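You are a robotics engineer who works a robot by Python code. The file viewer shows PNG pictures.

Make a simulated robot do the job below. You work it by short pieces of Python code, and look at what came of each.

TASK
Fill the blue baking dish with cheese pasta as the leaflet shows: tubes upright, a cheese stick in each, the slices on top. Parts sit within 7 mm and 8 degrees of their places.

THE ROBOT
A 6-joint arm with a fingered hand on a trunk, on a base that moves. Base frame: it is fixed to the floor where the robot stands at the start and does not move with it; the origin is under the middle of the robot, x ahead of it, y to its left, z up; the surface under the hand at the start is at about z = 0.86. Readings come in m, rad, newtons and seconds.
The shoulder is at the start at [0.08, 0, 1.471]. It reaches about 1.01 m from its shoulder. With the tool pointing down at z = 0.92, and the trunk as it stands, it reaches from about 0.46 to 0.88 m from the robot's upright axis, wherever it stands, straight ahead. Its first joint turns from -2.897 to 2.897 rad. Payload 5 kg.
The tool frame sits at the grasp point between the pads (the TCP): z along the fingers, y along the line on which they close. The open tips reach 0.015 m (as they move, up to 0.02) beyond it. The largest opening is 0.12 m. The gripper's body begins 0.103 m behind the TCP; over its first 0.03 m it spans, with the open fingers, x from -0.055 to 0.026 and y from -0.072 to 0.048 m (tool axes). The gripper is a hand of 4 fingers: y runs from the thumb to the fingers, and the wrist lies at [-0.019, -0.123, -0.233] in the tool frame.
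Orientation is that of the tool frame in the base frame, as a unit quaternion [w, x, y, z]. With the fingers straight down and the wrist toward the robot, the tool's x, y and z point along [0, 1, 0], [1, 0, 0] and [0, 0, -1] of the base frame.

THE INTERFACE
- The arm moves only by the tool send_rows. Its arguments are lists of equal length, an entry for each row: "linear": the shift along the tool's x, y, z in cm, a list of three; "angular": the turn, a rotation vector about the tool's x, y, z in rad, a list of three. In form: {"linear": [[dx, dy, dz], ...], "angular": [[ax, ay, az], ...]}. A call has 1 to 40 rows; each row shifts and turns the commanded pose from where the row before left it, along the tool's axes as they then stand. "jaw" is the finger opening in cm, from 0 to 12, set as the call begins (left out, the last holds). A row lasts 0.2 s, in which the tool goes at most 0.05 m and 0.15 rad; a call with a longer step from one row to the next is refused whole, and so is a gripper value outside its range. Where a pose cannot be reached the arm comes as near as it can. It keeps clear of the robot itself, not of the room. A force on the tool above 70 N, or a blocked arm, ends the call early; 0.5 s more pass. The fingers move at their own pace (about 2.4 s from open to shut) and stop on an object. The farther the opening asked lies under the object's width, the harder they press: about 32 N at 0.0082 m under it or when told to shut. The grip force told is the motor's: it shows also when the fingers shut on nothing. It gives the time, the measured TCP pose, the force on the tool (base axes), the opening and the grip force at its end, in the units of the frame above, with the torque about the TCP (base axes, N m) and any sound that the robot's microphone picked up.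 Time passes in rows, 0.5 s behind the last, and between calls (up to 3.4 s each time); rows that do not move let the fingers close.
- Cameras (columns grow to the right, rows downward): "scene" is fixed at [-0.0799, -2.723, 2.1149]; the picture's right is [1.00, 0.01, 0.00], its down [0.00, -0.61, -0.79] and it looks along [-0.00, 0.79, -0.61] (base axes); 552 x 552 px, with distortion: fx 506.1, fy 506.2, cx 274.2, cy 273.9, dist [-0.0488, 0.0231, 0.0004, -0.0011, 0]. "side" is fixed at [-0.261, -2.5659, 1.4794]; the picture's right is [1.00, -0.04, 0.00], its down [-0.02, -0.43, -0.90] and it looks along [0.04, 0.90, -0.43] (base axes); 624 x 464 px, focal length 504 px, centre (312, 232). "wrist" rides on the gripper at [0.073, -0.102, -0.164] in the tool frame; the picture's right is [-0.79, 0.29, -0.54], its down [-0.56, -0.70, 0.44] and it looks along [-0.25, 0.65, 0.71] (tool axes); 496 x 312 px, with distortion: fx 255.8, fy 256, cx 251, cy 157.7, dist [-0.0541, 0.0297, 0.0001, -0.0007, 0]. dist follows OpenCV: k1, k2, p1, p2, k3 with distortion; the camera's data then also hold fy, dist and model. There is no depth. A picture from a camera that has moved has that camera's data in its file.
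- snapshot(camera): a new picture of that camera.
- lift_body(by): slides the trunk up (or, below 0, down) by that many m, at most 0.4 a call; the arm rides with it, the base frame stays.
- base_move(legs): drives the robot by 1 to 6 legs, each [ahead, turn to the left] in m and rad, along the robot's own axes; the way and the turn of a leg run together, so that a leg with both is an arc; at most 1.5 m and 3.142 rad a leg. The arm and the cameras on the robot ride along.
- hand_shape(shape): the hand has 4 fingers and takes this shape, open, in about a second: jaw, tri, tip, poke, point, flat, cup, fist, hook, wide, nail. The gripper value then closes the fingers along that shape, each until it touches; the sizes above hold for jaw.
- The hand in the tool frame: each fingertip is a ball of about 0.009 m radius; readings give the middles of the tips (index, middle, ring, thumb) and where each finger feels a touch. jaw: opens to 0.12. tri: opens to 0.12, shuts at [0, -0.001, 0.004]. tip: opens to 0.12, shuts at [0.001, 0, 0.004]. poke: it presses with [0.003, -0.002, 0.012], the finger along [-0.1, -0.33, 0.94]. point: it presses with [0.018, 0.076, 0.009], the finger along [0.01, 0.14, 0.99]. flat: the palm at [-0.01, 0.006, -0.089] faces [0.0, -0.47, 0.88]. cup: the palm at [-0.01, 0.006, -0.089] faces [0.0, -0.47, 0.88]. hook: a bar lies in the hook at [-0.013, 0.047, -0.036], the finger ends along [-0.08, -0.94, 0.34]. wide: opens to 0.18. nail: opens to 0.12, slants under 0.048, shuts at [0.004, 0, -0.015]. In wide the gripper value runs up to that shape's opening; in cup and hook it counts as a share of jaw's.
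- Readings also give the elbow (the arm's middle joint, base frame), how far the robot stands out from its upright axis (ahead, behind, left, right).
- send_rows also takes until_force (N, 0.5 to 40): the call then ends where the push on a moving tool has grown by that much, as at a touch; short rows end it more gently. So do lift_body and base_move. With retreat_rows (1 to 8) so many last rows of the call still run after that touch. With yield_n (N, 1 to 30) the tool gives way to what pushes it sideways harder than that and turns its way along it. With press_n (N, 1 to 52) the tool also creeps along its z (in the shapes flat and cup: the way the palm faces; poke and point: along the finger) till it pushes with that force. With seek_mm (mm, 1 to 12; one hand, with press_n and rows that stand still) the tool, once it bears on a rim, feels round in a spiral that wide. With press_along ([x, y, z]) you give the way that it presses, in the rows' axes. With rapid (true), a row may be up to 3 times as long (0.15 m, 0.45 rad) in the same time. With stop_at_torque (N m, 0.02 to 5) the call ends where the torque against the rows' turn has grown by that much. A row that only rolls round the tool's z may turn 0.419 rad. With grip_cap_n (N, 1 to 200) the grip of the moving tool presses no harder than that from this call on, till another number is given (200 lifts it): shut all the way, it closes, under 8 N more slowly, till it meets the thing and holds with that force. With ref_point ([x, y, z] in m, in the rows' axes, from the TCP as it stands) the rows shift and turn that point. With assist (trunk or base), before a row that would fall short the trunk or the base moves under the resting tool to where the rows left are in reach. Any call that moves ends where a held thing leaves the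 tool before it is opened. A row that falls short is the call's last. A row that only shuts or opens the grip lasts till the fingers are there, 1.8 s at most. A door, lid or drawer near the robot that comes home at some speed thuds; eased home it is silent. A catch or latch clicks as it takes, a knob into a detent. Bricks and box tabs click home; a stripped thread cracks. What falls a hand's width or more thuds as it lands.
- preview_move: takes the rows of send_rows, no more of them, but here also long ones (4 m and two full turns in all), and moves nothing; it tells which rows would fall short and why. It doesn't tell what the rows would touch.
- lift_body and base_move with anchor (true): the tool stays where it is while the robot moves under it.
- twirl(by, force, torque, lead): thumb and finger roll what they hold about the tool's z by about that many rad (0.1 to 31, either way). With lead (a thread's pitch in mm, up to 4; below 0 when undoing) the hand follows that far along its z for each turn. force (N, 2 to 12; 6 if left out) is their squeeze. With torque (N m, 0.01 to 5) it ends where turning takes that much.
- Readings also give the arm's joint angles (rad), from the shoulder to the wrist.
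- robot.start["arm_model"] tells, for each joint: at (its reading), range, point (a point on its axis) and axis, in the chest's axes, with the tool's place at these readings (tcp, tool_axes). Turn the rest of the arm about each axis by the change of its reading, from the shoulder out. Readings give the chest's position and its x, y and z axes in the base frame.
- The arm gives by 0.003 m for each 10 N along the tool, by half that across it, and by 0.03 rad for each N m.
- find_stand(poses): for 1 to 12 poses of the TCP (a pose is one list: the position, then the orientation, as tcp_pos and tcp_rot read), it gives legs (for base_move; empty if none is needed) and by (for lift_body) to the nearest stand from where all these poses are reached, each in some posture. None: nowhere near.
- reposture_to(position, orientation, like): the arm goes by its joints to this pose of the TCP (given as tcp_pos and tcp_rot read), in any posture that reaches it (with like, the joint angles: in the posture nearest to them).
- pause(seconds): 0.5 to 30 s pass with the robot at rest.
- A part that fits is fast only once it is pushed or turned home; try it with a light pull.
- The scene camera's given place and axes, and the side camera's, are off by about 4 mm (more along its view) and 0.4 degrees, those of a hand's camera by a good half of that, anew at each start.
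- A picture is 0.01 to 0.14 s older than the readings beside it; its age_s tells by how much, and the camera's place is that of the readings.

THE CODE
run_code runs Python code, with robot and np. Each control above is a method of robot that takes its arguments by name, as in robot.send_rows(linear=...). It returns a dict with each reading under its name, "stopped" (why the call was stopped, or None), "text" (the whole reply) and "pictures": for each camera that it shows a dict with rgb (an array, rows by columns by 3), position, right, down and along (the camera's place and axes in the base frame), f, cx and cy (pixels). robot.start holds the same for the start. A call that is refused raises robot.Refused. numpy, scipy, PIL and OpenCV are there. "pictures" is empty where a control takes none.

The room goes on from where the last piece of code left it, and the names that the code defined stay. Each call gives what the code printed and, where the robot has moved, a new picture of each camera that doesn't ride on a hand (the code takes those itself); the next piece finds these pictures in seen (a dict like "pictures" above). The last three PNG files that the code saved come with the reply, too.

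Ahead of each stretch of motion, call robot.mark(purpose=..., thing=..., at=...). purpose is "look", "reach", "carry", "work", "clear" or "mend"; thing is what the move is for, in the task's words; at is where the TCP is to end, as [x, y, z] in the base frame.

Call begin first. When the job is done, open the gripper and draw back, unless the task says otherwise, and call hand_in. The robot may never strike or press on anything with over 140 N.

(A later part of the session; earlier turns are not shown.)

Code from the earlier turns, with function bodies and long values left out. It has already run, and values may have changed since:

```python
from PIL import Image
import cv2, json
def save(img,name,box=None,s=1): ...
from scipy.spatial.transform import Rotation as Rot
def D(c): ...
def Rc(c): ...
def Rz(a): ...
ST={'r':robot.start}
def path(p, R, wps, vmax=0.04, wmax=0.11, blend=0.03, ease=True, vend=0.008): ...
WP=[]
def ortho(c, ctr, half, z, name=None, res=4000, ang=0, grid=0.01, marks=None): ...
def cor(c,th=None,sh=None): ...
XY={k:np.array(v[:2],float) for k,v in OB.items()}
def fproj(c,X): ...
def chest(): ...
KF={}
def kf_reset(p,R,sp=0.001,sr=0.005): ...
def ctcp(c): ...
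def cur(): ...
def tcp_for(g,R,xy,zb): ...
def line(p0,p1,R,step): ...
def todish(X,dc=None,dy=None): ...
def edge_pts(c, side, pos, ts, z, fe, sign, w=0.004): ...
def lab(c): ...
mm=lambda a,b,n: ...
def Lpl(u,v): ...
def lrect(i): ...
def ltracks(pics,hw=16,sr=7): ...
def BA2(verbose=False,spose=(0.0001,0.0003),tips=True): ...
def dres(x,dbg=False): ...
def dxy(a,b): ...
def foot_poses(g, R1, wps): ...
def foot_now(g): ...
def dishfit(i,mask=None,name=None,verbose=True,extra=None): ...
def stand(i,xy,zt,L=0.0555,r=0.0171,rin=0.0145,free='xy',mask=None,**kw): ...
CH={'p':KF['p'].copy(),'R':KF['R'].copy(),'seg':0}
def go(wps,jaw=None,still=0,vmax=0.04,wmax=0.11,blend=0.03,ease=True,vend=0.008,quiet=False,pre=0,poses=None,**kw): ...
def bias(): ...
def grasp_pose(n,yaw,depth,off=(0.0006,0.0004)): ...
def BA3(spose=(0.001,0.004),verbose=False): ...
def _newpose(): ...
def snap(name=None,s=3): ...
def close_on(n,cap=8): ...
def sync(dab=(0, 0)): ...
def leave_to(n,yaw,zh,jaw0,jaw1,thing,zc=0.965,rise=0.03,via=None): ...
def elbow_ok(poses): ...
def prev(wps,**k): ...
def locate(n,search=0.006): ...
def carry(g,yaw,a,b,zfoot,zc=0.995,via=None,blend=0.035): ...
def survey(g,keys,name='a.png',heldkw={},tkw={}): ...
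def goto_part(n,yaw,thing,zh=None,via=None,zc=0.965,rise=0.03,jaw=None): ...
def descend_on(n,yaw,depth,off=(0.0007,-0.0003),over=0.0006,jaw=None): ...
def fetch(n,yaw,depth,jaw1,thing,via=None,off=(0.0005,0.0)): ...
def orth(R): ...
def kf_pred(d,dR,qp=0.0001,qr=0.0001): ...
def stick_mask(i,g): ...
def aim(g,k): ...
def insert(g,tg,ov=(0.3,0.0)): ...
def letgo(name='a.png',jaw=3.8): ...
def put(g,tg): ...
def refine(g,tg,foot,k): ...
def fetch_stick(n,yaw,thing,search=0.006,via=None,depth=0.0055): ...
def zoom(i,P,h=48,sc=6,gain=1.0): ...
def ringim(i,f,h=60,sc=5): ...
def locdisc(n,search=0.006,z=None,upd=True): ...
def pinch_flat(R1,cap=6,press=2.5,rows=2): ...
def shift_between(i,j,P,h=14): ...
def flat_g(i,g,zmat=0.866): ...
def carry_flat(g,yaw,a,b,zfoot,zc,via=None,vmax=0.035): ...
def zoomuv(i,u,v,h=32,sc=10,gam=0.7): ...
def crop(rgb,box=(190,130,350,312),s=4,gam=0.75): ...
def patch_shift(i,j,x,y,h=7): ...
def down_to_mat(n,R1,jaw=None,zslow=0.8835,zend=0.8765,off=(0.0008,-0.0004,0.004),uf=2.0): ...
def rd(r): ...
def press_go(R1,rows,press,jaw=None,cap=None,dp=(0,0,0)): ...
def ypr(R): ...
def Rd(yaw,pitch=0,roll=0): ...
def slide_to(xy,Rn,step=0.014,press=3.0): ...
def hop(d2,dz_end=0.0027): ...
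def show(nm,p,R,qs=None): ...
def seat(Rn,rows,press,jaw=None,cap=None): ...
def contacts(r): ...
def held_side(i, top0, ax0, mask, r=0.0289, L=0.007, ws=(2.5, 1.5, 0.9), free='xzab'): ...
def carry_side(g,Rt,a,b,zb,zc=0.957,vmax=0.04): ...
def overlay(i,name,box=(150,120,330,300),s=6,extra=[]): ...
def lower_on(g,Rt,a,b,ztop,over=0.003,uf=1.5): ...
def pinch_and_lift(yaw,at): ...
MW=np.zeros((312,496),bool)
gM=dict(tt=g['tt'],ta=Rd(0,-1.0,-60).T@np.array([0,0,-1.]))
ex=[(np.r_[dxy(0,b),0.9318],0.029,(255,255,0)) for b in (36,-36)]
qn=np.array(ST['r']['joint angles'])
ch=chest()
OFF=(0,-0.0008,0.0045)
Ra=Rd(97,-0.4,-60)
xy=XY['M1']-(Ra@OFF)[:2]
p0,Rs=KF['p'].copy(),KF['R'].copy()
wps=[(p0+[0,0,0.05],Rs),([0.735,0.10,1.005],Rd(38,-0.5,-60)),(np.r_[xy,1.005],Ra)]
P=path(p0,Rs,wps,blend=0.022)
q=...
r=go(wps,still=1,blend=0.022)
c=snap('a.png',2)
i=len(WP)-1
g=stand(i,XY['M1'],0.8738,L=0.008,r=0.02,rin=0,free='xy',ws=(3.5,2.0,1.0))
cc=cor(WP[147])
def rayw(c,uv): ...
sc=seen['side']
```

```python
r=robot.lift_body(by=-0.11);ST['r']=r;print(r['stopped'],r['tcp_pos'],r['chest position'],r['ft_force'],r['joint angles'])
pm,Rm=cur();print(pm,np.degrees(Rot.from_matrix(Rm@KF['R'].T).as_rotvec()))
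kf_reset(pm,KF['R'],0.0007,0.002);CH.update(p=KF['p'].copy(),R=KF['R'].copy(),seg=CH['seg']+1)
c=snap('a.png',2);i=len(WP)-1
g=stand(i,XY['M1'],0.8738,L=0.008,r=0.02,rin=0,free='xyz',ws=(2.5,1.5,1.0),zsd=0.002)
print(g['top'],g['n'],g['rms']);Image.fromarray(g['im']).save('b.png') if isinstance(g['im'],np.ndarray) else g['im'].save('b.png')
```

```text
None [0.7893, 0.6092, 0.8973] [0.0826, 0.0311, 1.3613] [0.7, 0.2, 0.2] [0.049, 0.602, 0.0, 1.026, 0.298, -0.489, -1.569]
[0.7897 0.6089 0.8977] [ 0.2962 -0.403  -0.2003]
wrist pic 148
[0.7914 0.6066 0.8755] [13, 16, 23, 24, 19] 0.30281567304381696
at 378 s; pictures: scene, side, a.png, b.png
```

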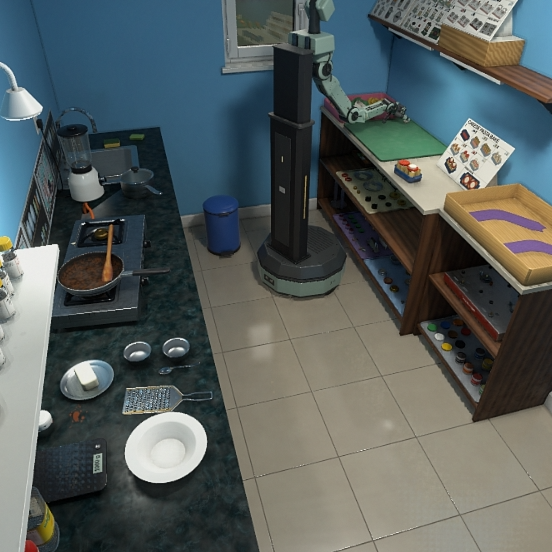

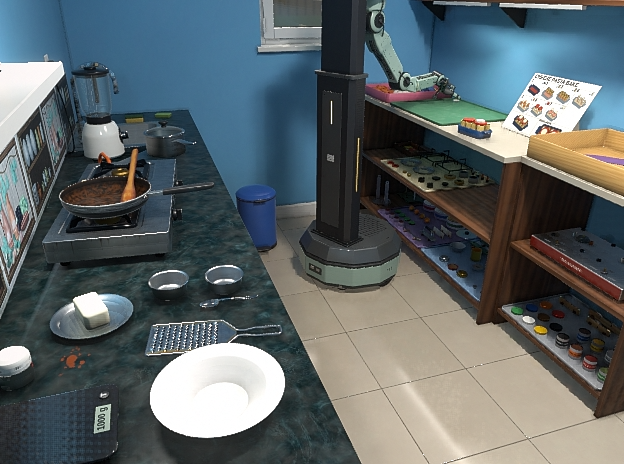

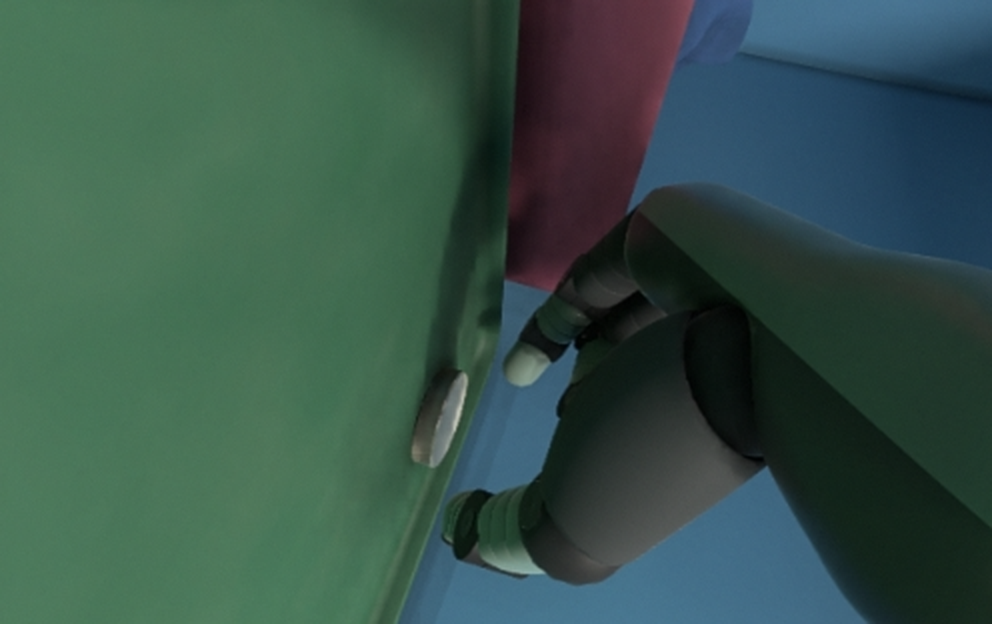

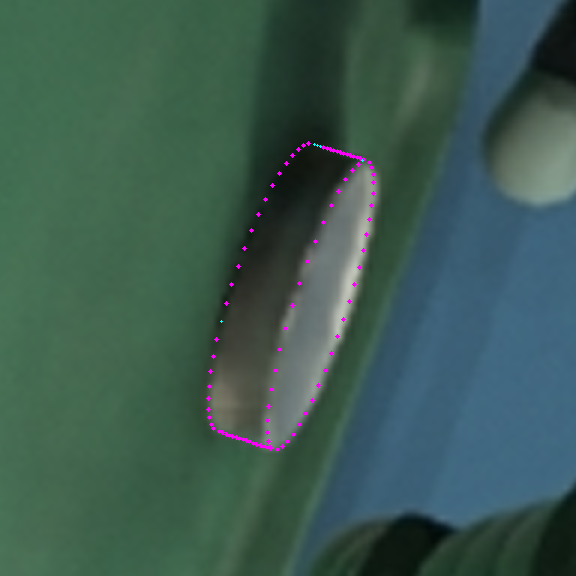

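```python
s_=robot.snapshot(camera='wrist');print(s_['text'][:400]);print(ctcp(s_['pictures']['wrist'])[0],WP[148]['tcp'][0],cur()[0])
T=[];C_=[]
for i in (147,148):
    g=stand(i,XY['M1'],0.8745,L=0.008,r=0.02,rin=0,free='xyz',ws=(2.5,1.5,1.0),zsd=0.002);print(g['top'],g['rms']);T.append(g['top']);C_.append(cor(WP[i])['position'])
A_=np.zeros((3,3));b_=np.zeros(3)
for t,c_ in zip(T,C_):
    d=(t-c_)/np.linalg.norm(t-c_);M_=np.eye(3)-np.outer(d,d);A_+=M_;b_+=M_@c_
X_=np.linalg.solve(A_,b_);print(X_,[np.round(1000*np.cross(X_-c_,(t-c_)/np.linalg.norm(t-c_)),2) for t,c_ in zip(T,C_)])
```

```text
taken
[0.7902 0.6086 0.8981] [0.7897 0.6089 0.8977] [0.7897 0.6089 0.8977]
[0.7933 0.6069 0.8732] 0.13672460939393277
[0.7914 0.6066 0.8755] 0.26210441730534845
[0.7899 0.605  0.8759] [array([-0.21, -0.15, -0.37]), array([0.06, 0.05, 0.44])]
at 378 s; pictures: none, as the robot has not moved
```

```python
XY['M1']=np.array([0.7913,0.6062])
r=down_to_mat('M1',Ra,jaw=None,zslow=0.8825,zend=0.8745,off=OFF,uf=2.0);rd(r);contacts(r)
c=snap('a.png',2);i=len(WP)-1
save(c['rgb'],'b.png',(190,140,320,300),6)
```

```text
t 380.1 stop stopped in row 11: the force on the tool tcp [0.7876 0.6061 0.8768] F [0.4, 0.1, 0.9] gap 0.0535 grip 0.0 | err mm [ 0.3 -0.4  2.2] deg [ 0.17 -0.4  -0.18] rows 11 
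stopped in row 11: the force o tips [-0.0006, 0.0351, 0.0038] [0.0004, -0.037, 0.0029] touch [[0.0047, 0.0371, 0.0132], None, None, [0.0058, -0.0382, 0.0127]]
   tips [-0.0006, 0.0351, 0.0038] [0.0004, -0.037, 0.0029] touch [[0.0047, 0.0371, 0.0132], None, None, [0.0058, -0.0382, 0.0127]] pitch -0.28 roll -49.83
   contact below centre mm 9.3 along y 2.0 centre z 0.8752
   contact below centre mm 9.5 along y -1.2 centre z 0.8752
wrist pic 149
at 380 s; pictures: scene, side, a.png, b.png
```

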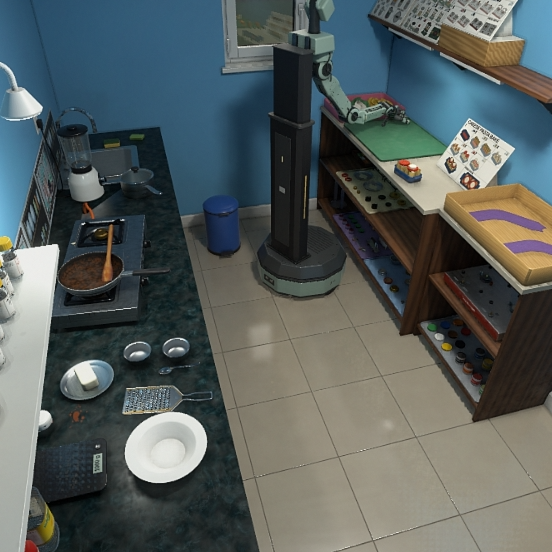

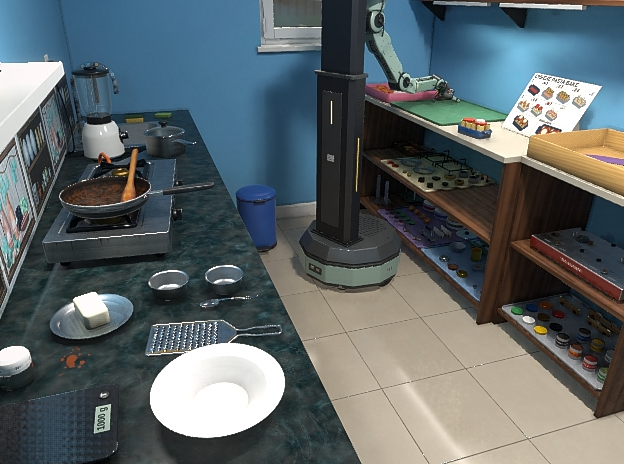

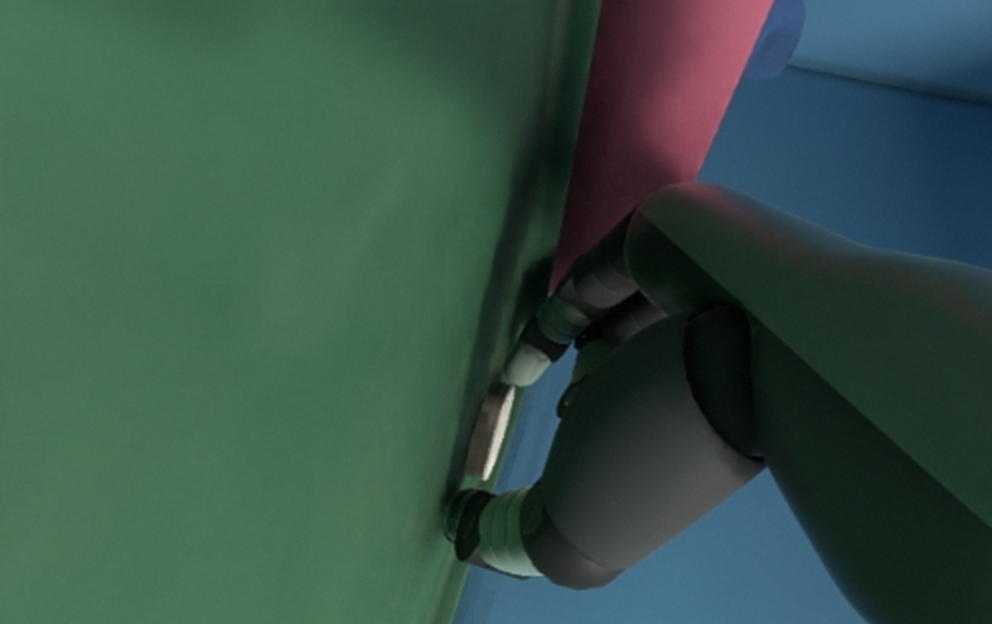

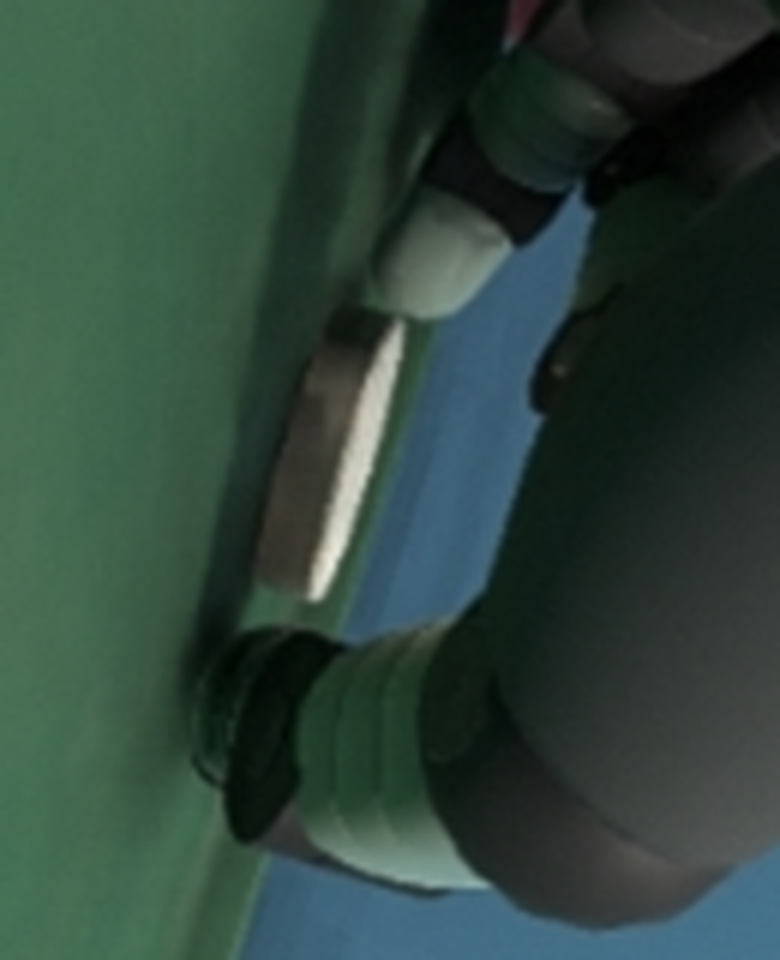

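```python
r=pinch_and_lift(97,[*dxy(0,36),0.942])
i=len(WP)-1;yc=0.5*(r['touch'][0][1]+r['touch'][3][1])
g=held_side(i,[0.0005,yc,0.004],Rd(0,-1.5,-60).T@[0,0,-1],MW,r=0.02,L=0.0082,ws=(1.8,1.2,0.9))
Image.fromarray(g['im']).save('b.png') if isinstance(g['im'],np.ndarray) else g['im'].save('b.png')
print('previous slice in hand',np.round(1000*gM['tt'],1))
```

```text
t 382.1 stop  tcp [0.7871 0.6071 0.8759] F [-0.32, 1.05, 6.23] gap 0.031 grip 4.6 | err mm [-0.5  1.  -0.9] deg [ 0.47 -0.43  0.06] rows 7 
   tips [-0.0004, 0.0263, 0.0063] [-0.002, -0.0279, 0.003] touch [[0.0019, 0.0236, 0.0104], None, None, [0.0009, -0.0231, 0.0075]] pitch 1.32 roll -49.85
   thumb N 1.9 index N 4.3 torque [0.11, -0.09, 0.02]
   contact below centre mm 4.1 along y -2.7 centre z 0.8737
   contact below centre mm 4.6 along y 4.8 centre z 0.8755
wrist pic 150
t 383.1 stop  tcp [0.7868 0.6063 0.884 ] F [0.2, -0.3, 0.1] gap 0.0305 grip 2.9 | err mm [-0.8  0.2 -4. ] deg [ 0.17 -0.13  0.02] rows 3 
   tips [0.0014, 0.0242, 0.0057] [-0.0005, -0.0284, 0.0042] touch [[0.0003, 0.0178, 0.0063], None, None, [0.001, -0.0205, 0.0051]] pitch -0.14 roll -49.69
   contact below centre mm -0.7 along y -6.4 centre z 0.8799
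   contact below centre mm 1.8 along y 7.9 centre z 0.8824
wrist pic 151
151 left,back,up mm [-4.1  1.3 -1.8] axis deg [ 0.5 -0.1] [5, 0, 13, 15, 14] 0.19 tool [-0.5 -1.3  4.5]
previous slice in hand [ 1.4 -0.3  3.4]
at 383 s; pictures: scene, side, c.png, b.png
```

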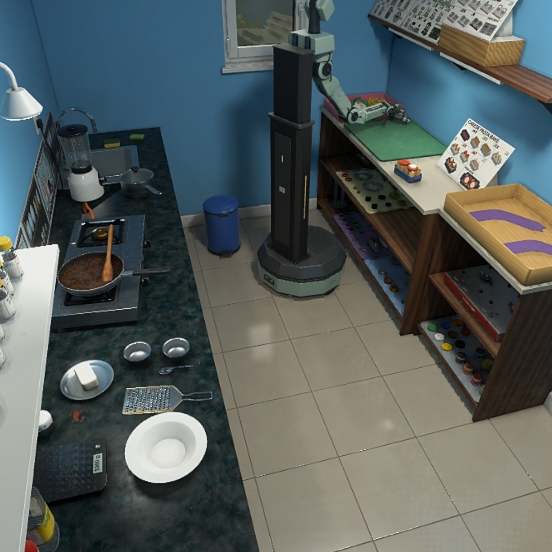

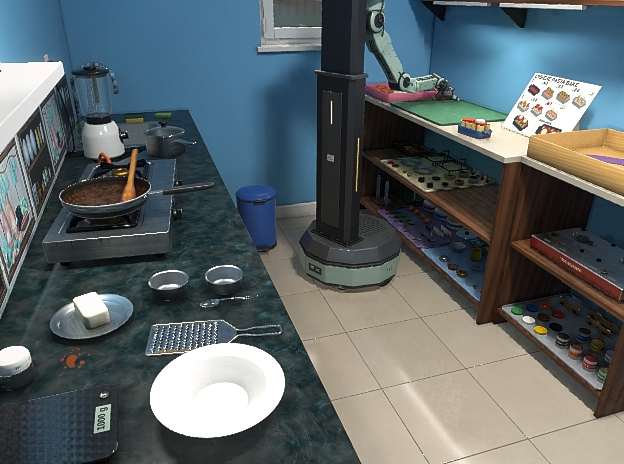

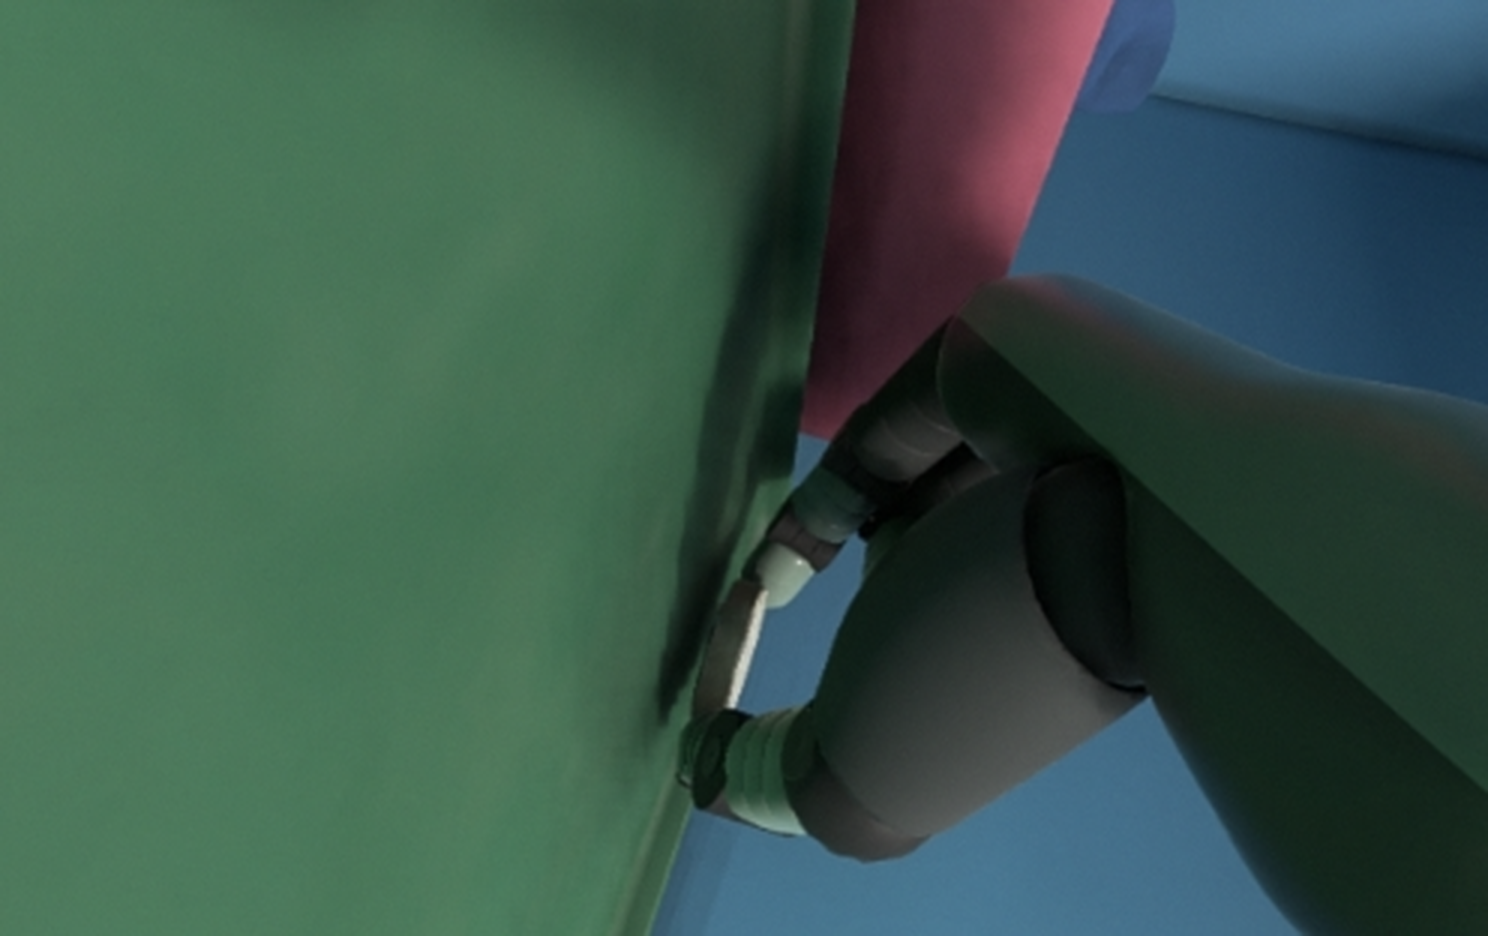

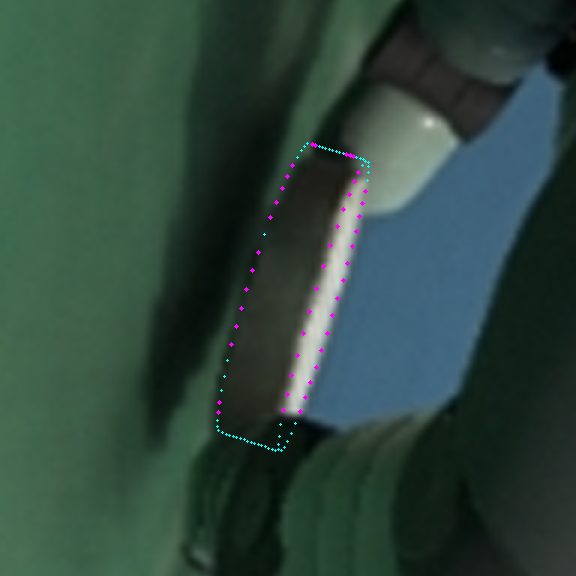

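```python
gM=dict(tt=g['tt'],ta=Rd(0,-1,-60).T@[0,0,-1]);gM['tb']=gM['tt']+0.008*gM['ta']
qn=np.array(ST['r']['joint angles']);ch=chest()
for yaw in (0,5,10,20):
    Rt=Rd(yaw,-1,-60);p1=tcp_for(gM,Rt,dxy(0,36),0.9405);show(f'yaw {yaw}',p1,Rt,np.array([1.114,0.009,0.0,1.723,-0.506,-0.67,-0.695]))
Rt=Rd(8,-1,-60);p1=tcp_for(gM,Rt,dxy(0,36),0.9405);p0,Rs=KF['p'].copy(),KF['R'].copy()
wps=[(p0+[-0.012,-0.03,0.035],Rd(95,-0.5,-60)),([0.725,0.20,0.968],Rd(47,-1,-60)),(np.r_[p1[:2],0.968],Rt),(p1,Rt)]
P=path(p0,Rs,wps,blend=0.06);q=qn
for p_,R_ in P: q=show(np.round(p_,3),p_,R_,q)
prev(wps,blend=0.06)
print([(j['range']) for j in robot.start['arm_model']['joints']] if 'joints' in robot.start['arm_model'] else robot.start['arm_model'])
```

```text
yaw 0 q [ 0.89  0.    0.    2.07 -0.7  -1.15 -0.59] e 0.0 elbow ahead 0.105 elbow [0.18 0.08 0.95] wrist [0.49 0.03 1.09]
yaw 5 q [ 0.93 -0.03  0.    2.11 -0.59 -1.08 -0.69] e 0.0 elbow ahead 0.096 elbow [0.17 0.08 0.95] wrist [0.48 0.02 1.09]
yaw 10 q [ 0.98 -0.06  0.    2.14 -0.47 -1.03 -0.81] e 0.0 elbow ahead 0.088 elbow [0.16 0.08 0.95] wrist [0.46 0.   1.09]
yaw 20 q [ 1.09 -0.1   0.    2.19 -0.17 -0.95 -1.09] e 0.0 elbow ahead 0.078 elbow [0.14 0.09 0.95] wrist [ 0.44 -0.03  1.09]
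[0.784 0.599 0.894] q [ 0.06  0.57  0.    1.09  0.29 -0.52 -1.55] e 0.0 elbow ahead 0.331 elbow [0.34 0.24 1.04] wrist [0.61 0.46 1.03]
[0.778 0.583 0.911] q [ 0.06  0.53  0.    1.21  0.23 -0.6  -1.5 ] e 0.0 elbow ahead 0.317 elbow [0.33 0.23 1.03] wrist [0.6  0.44 1.05]
[0.772 0.553 0.924] q [ 0.07  0.46  0.    1.35  0.14 -0.66 -1.39] e 0.0 elbow ahead 0.296 elbow [0.32 0.22 1.01] wrist [0.58 0.42 1.06]
[0.767 0.513 0.929] q [ 0.09  0.4   0.    1.47  0.03 -0.71 -1.27] e 0.0 elbow ahead 0.273 elbow [0.3 0.2 1. ] wrist [0.57 0.4  1.06]
[0.762 0.474 0.933] q [ 0.11  0.34  0.    1.57 -0.07 -0.76 -1.18] e 0.0 elbow ahead 0.252 elbow [0.28 0.19 0.99] wrist [0.55 0.38 1.07]
[0.756 0.435 0.938] q [ 0.13  0.29  0.    1.66 -0.15 -0.81 -1.09] e 0.0 elbow ahead 0.233 elbow [0.27 0.17 0.98] wrist [0.54 0.36 1.07]
[0.751 0.396 0.943] q [ 0.15  0.25  0.    1.74 -0.22 -0.86 -1.02] e 0.0 elbow ahead 0.216 elbow [0.26 0.16 0.98] wrist [0.53 0.34 1.08]
[0.746 0.357 0.948] q [ 0.17  0.21  0.    1.81 -0.29 -0.9  -0.96] e 0.0 elbow ahead 0.2 elbow [0.25 0.15 0.97] wrist [0.52 0.32 1.08]
[0.741 0.317 0.953] q [ 0.2   0.18  0.    1.87 -0.34 -0.94 -0.91] e 0.0 elbow ahead 0.187 elbow [0.24 0.14 0.97] wrist [0.51 0.3  1.09]
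[0.735 0.278 0.958] q [ 0.24  0.15  0.    1.93 -0.39 -0.99 -0.87] e 0.0 elbow ahead 0.175 elbow [0.23 0.13 0.96] wrist [0.51 0.28 1.09]
[0.73  0.239 0.963] q [ 0.27  0.12  0.    1.97 -0.44 -1.02 -0.83] e 0.0 elbow ahead 0.165 elbow [0.22 0.12 0.96] wrist [0.5  0.26 1.1 ]
[0.723 0.2   0.966] q [ 0.31  0.1   0.    2.01 -0.48 -1.06 -0.8 ] e 0.0 elbow ahead 0.155 elbow [0.22 0.12 0.96] wrist [0.5  0.24 1.1 ]
[0.713 0.162 0.968] q [ 0.36  0.07  0.    2.06 -0.5  -1.08 -0.79] e 0.0 elbow ahead 0.142 elbow [0.21 0.11 0.96] wrist [0.49 0.22 1.1 ]
[0.702 0.124 0.968] q [ 0.41  0.04  0.    2.09 -0.51 -1.09 -0.78] e 0.0 elbow ahead 0.129 elbow [0.19 0.1  0.96] wrist [0.49 0.2  1.1 ]
[0.69  0.086 0.968] q [ 0.47  0.01  0.    2.13 -0.53 -1.1  -0.77] e 0.0 elbow ahead 0.117 elbow [0.18 0.1  0.95] wrist [0.48 0.17 1.1 ]
[0.679 0.047 0.968] q [ 0.53 -0.01  0.    2.15 -0.53 -1.11 -0.76] e 0.0 elbow ahead 0.108 elbow [0.18 0.09 0.95] wrist [0.48 0.15 1.1 ]
[0.667 0.009 0.968] q [ 0.6  -0.03  0.    2.17 -0.53 -1.11 -0.76] e 0.0 elbow ahead 0.101 elbow [0.17 0.09 0.95] wrist [0.47 0.13 1.1 ]
[ 0.656 -0.029  0.968] q [ 0.68 -0.04  0.    2.18 -0.53 -1.11 -0.76] e 0.0 elbow ahead 0.096 elbow [0.16 0.09 0.95] wrist [0.47 0.1  1.1 ]
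[ 0.644 -0.067  0.968] q [ 0.75 -0.05  0.    2.19 -0.53 -1.11 -0.77] e 0.0 elbow ahead 0.094 elbow [0.16 0.08 0.95] wrist [0.47 0.08 1.1 ]
[ 0.633 -0.105  0.968] q [ 0.83 -0.05  0.    2.19 -0.52 -1.1  -0.78] e 0.0 elbow ahead 0.093 elbow [0.16 0.08 0.95] wrist [0.47 0.05 1.1 ]
[ 0.624 -0.136  0.968] q [ 0.9  -0.04  0.    2.18 -0.51 -1.1  -0.78] e 0.0 elbow ahead 0.094 elbow [0.17 0.08 0.95] wrist [0.47 0.03 1.1 ]
[ 0.617 -0.158  0.968] q [ 0.95 -0.03  0.    2.17 -0.51 -1.1  -0.79] e 0.0 elbow ahead 0.095 elbow [0.17 0.08 0.95] wrist [0.47 0.01 1.1 ]
[ 0.615 -0.164  0.958] q [ 0.96 -0.04  0.    2.15 -0.51 -1.07 -0.77] e 0.0 elbow ahead 0.093 elbow [0.17 0.08 0.95] wrist [0.47 0.01 1.09]
[ 0.615 -0.164  0.95 ] q [ 0.96 -0.05  0.    2.13 -0.52 -1.05 -0.76] e 0.0 elbow ahead 0.091 elbow [0.16 0.08 0.95] wrist [0.47 0.01 1.09]
preview 24 every row is in reach elbow 0.091 ik 0.0
{'at': [-0.71524, 0.69115, 0.0, 1.74585, -0.42848, -1.89037, 0.46408], 'range': [[-2.86234, 2.86234], [-1.15192, 2.16421], [0.0, 0.0], [0.03491, 2.56563], [-2.86234, 2.86234], [-2.00713, 2.00713], [-3.00197, 3.00197]], 'point': [[0.0799, -0.0002, 0.1051], [0.0799, -0.0002, 0.0001], [0.1386, 0.0509, -0.094], [0.2983, 0.1896, -0.2889], [0.3737, 0.2551, -0.2311], [0.4867, 0.3533, -0.055], [0.5289, 0.3533, -0.1109]], 'axis': [[0.0001, 0.0001, -1.0], [0.6558, -0.7549, 0.0], [0.0, 0.0, 0.0], [0.6558, -0.7549, 0.0], [0.4889, 0.4247, 0.762], [0.3575, -0.8943, 0.269], [0.6018, 0.0003, -0.7986]], 'slides': [False, False, False, False, False, False, False], 'tcp': [0.6097, 0.3728, -0.288], 'tool_axes': [[-0.0001, 1.0, 0.0003], [1.0, 0.0001, 0.0], [0.0, 0.0003, -1.0]]}
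at 383 s; pictures: scene, side
```

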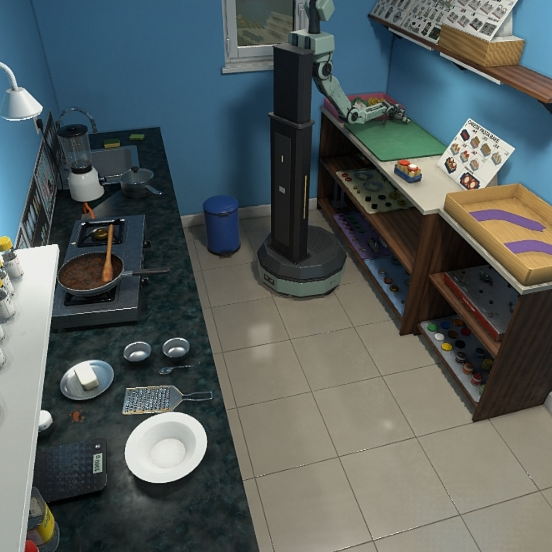

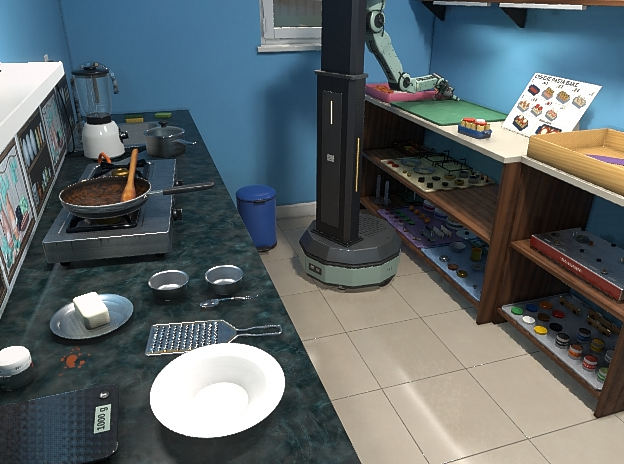

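```python
robot.mark(purpose='carry',thing='white cheese slice',at=[p1[0],p1[1],p1[2]-0.008])
r=go(wps,still=1,blend=0.06,vmax=0.036);rd(r);contacts(r);print(r['stopped'],r['text'][:120],r['chest position'])
c=snap('c.png',2);i=len(WP)-1
yc=0.5*(r['touch'][0][1]+r['touch'][3][1])
g=held_side(i,[0.0005,yc,0.004],Rd(0,-1.5,-60).T@[0,0,-1],MW,r=0.02,L=0.0082,ws=(1.8,1.2,0.9))
print(ex);overlay(i,'a.png',(190,130,330,300),extra=ex);print(foot_now(gM))
save(c['rgb'],'b.png',(190,130,330,300),6)
```

```text
t 388.6 stop  tcp [ 0.6145 -0.1643  0.9493] F [-0.2, -0.1, -0.3] gap 0.03 grip 3.0 | err mm [-0.5  0.1 -1. ] deg [-0.1   0.12  0.14] rows 27 
   tips [0.0014, 0.0242, 0.0057] [-0.0005, -0.0284, 0.0042] touch [[0.0004, 0.0176, 0.0054], None, None, [0.0011, -0.0208, 0.0066]] pitch -1.13 roll -49.65
   contact below centre mm -1.1 along y -6.6 centre z 0.9447
   contact below centre mm 2.7 along y 7.6 centre z 0.9482
None t: 388.6
tcp_pos: [0.6146, -0.1646, 0.9489]
tcp_rot: [0.372, 0.565, 0.657, -0.334]
ft_force: [-0.2, -0.1, -0.3]
wrist_to [0.0839, 0.0318, 1.3611]
wrist pic 152
152 left,back,up mm [-7.2  1.6 -2.6] axis deg [ 0.6 -0.9] [16, 0, 19, 11, 15] 0.13 tool [-1.3 -1.6  7.6]
[(array([ 0.6142, -0.1687,  0.9318]), 0.029, (255, 255, 0)), (array([ 0.6445, -0.234 ,  0.9318]), 0.029, (255, 255, 0))]
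[-0.3923 36.2898  0.9395]
at 389 s; pictures: scene, side, c.png, a.png, b.png
```

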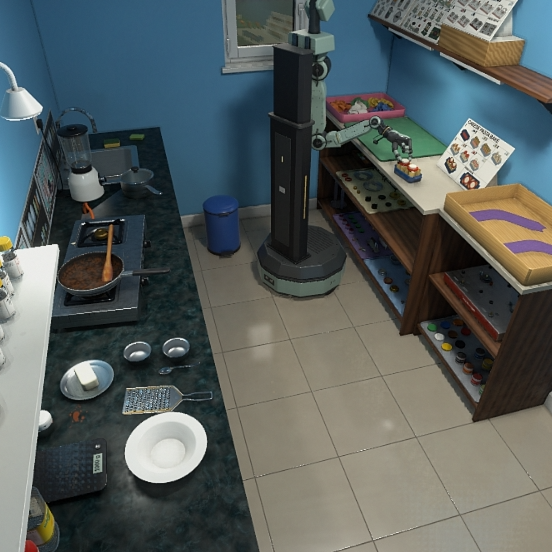

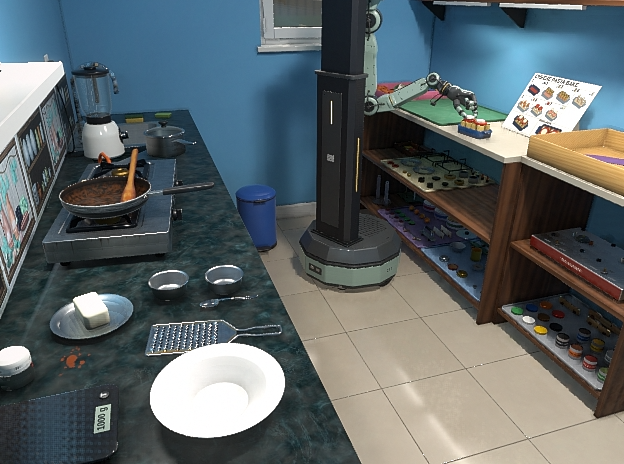

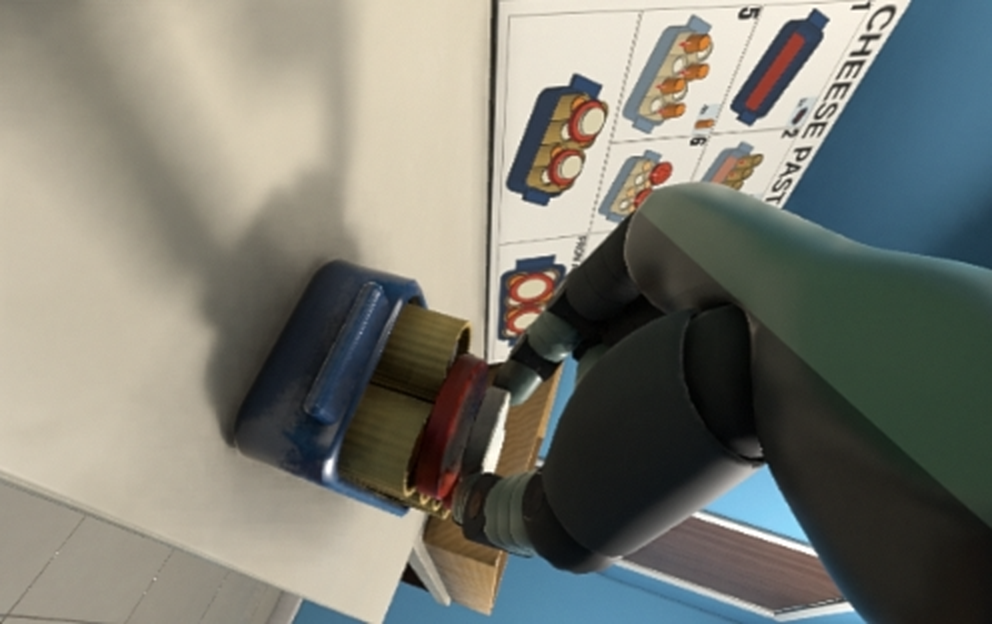

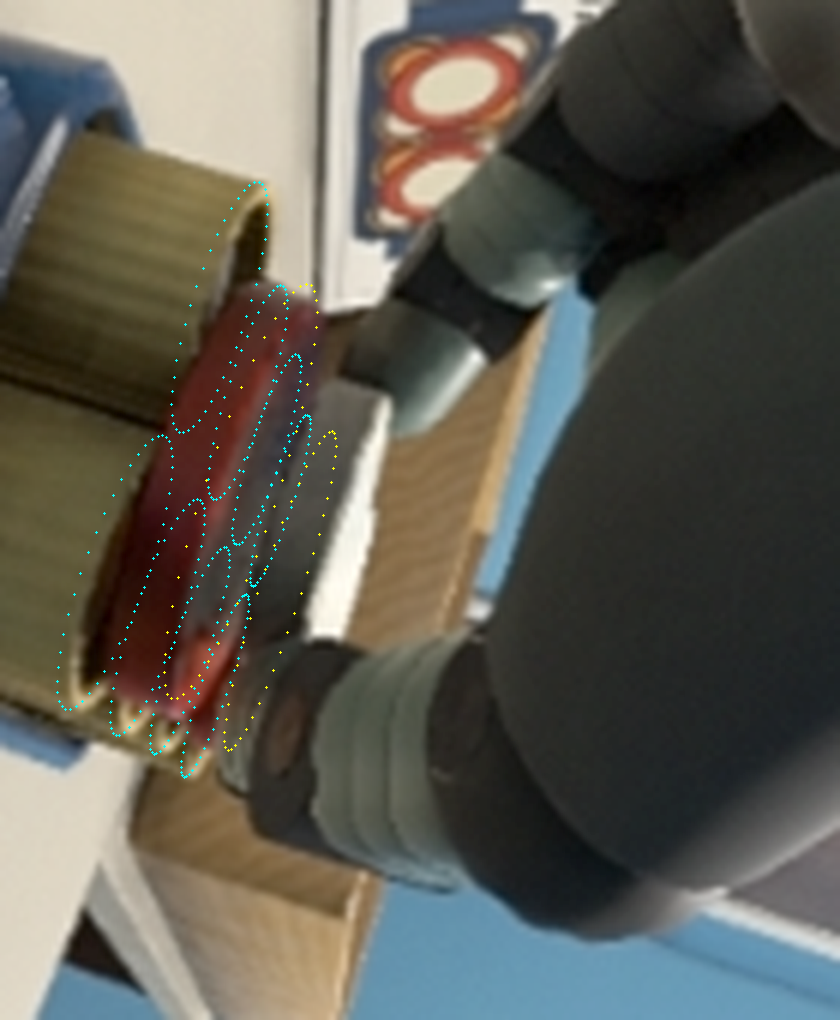

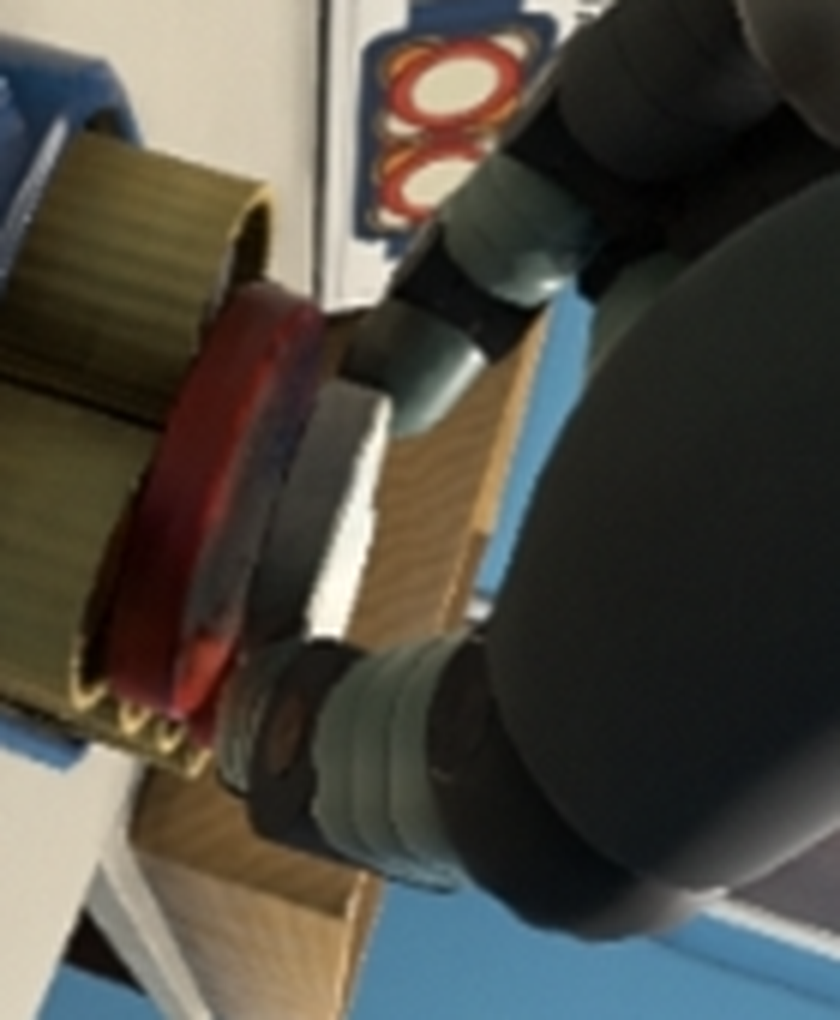

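```python
gt=stand(152,dxy(0,36),0.9325,L=0.0078,r=0.0289,rin=0,free='xyz',ws=(2.5,1.5,1.0),zsd=0.002,mask=MW)
print('tomato',todish(gt['top'])[0]*1000,gt['top'][2],gt['n'],gt['rms'])
def asim(x): return x if isinstance(x,np.ndarray) else np.array(x)
p_,R_=WP[152]['tcp']
for nm,gg in (('151',gM),('152',g)):
    t_=p_+R_@gg['tt'];print(nm,todish(t_)[0]*1000,t_[2])
Image.fromarray(np.hstack([asim(gt['im']),asim(g['im'])])).save('a.png')
bx=(222,180,270,250)
def cr(i): 
    im=np.array(Image.fromarray(WP[i]['rgb']).crop(bx).resize((48*12,70*12),Image.LANCZOS));im=(255*(im/255.)**0.7).astype(np.uint8)
    p_,R_=WP[i]['tcp'];an=np.radians(np.arange(0,360,8));e1=R_[:,1];ax=R_@gM['ta'];e2=np.cross(ax,e1)
    for C in (p_+R_@gM['tt'],p_+R_@gM['tb']):
        for u,v in fproj(cor(WP[i]),C+0.02*(np.outer(np.cos(an),e1)+np.outer(np.sin(an),e2))): cv2.circle(im,(int((u-bx[0]+.5)*12),int((v-bx[1]+.5)*12)),1,(255,0,255),-1)
    return im
Image.fromarray(np.hstack([cr(151),cr(152)])).save('b.png')
```

```text
tomato [-1.2736 36.3524] 0.9330924447003185 [15, 0, 13, 14, 8] 0.47306645530245983
151 [-0.3711 36.2957] 0.9475385039084523
152 [-1.506  33.4531] 0.9466783562004679
at 389 s; pictures: a.png, b.png
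```

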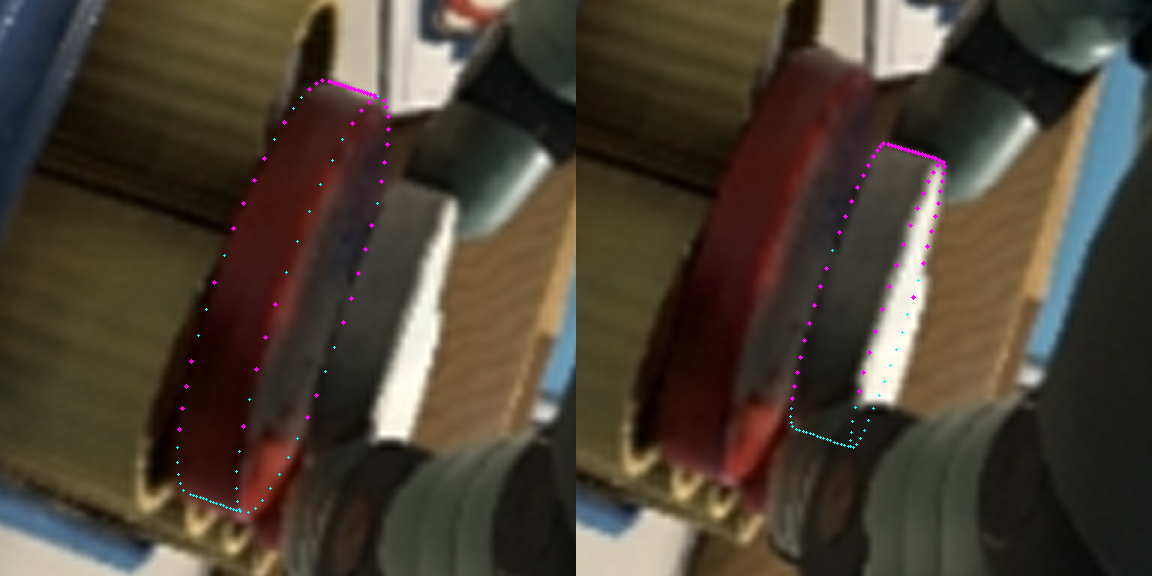

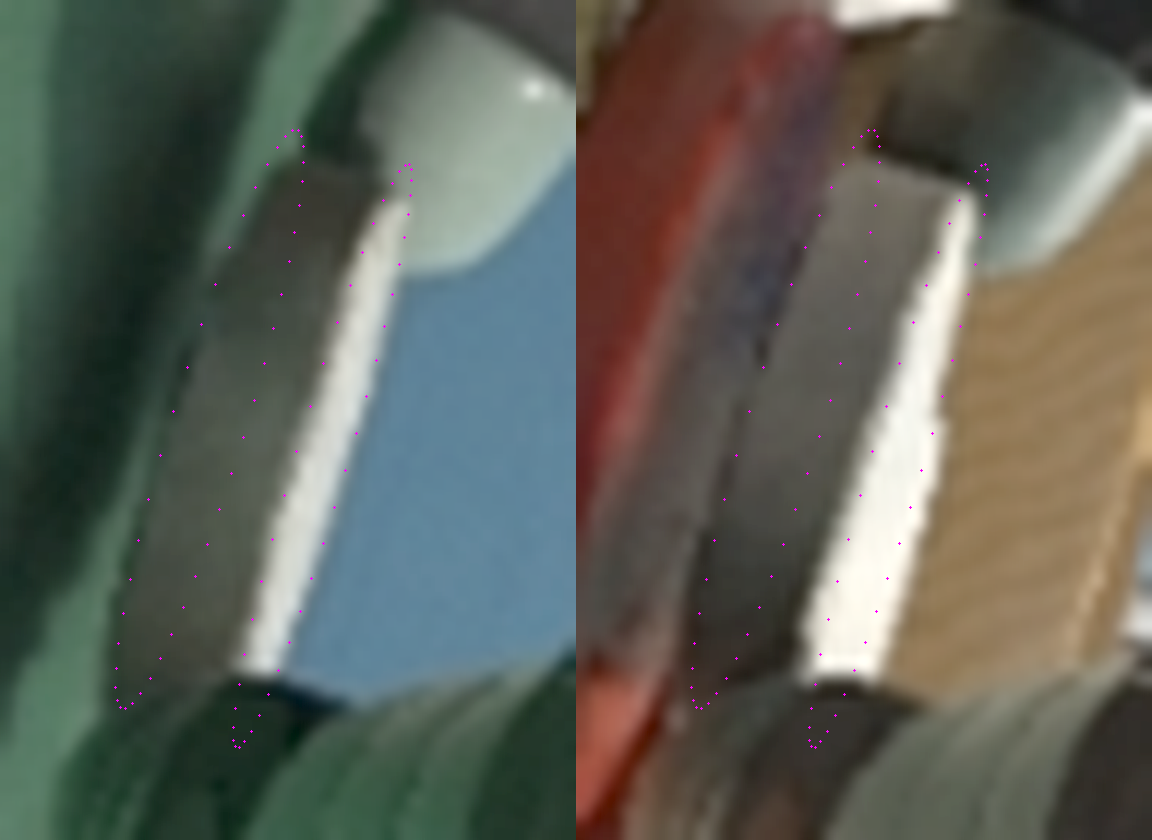

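```python
gM['tt']=0.4*gM['tt']+0.6*g['tt'];gM['tb']=gM['tt']+0.008*gM['ta'];print(foot_now(gM))
r=lower_on(gM,Rt,-0.9,36.0,0.9328,over=0.002,uf=1.5);contacts(r)
c=snap();i=len(WP)-1;save(c['rgb'],'b.png',(190,130,330,300),6)
```

```text
[-1.0733 34.5843  0.939 ]
t 390.7 stop stopped in row 8: the force on the tool  tcp [ 0.6143 -0.1641  0.9442] F [-0.8, 0.1, 1.7] gap 0.03 grip 3.4 | err mm [ 0.2 -1.1  3.1] deg [-0.    0.09  0.16] rows 8 
   tips [0.0014, 0.0242, 0.0057] [-0.0005, -0.0284, 0.0042] touch [[0.0022, 0.0188, 0.007], None, None, [0.0012, -0.0208, 0.0055]] pitch -1.09 roll -49.6
stopped in row 8: the force on the tool  [-1.2024 34.9276  0.9339]
   contact below centre mm 1.2 along y -5.4 centre z 0.9397
   contact below centre mm 2.3 along y 7.6 centre z 0.9431
wrist pic 153
at 391 s; pictures: scene, side, b.png
```

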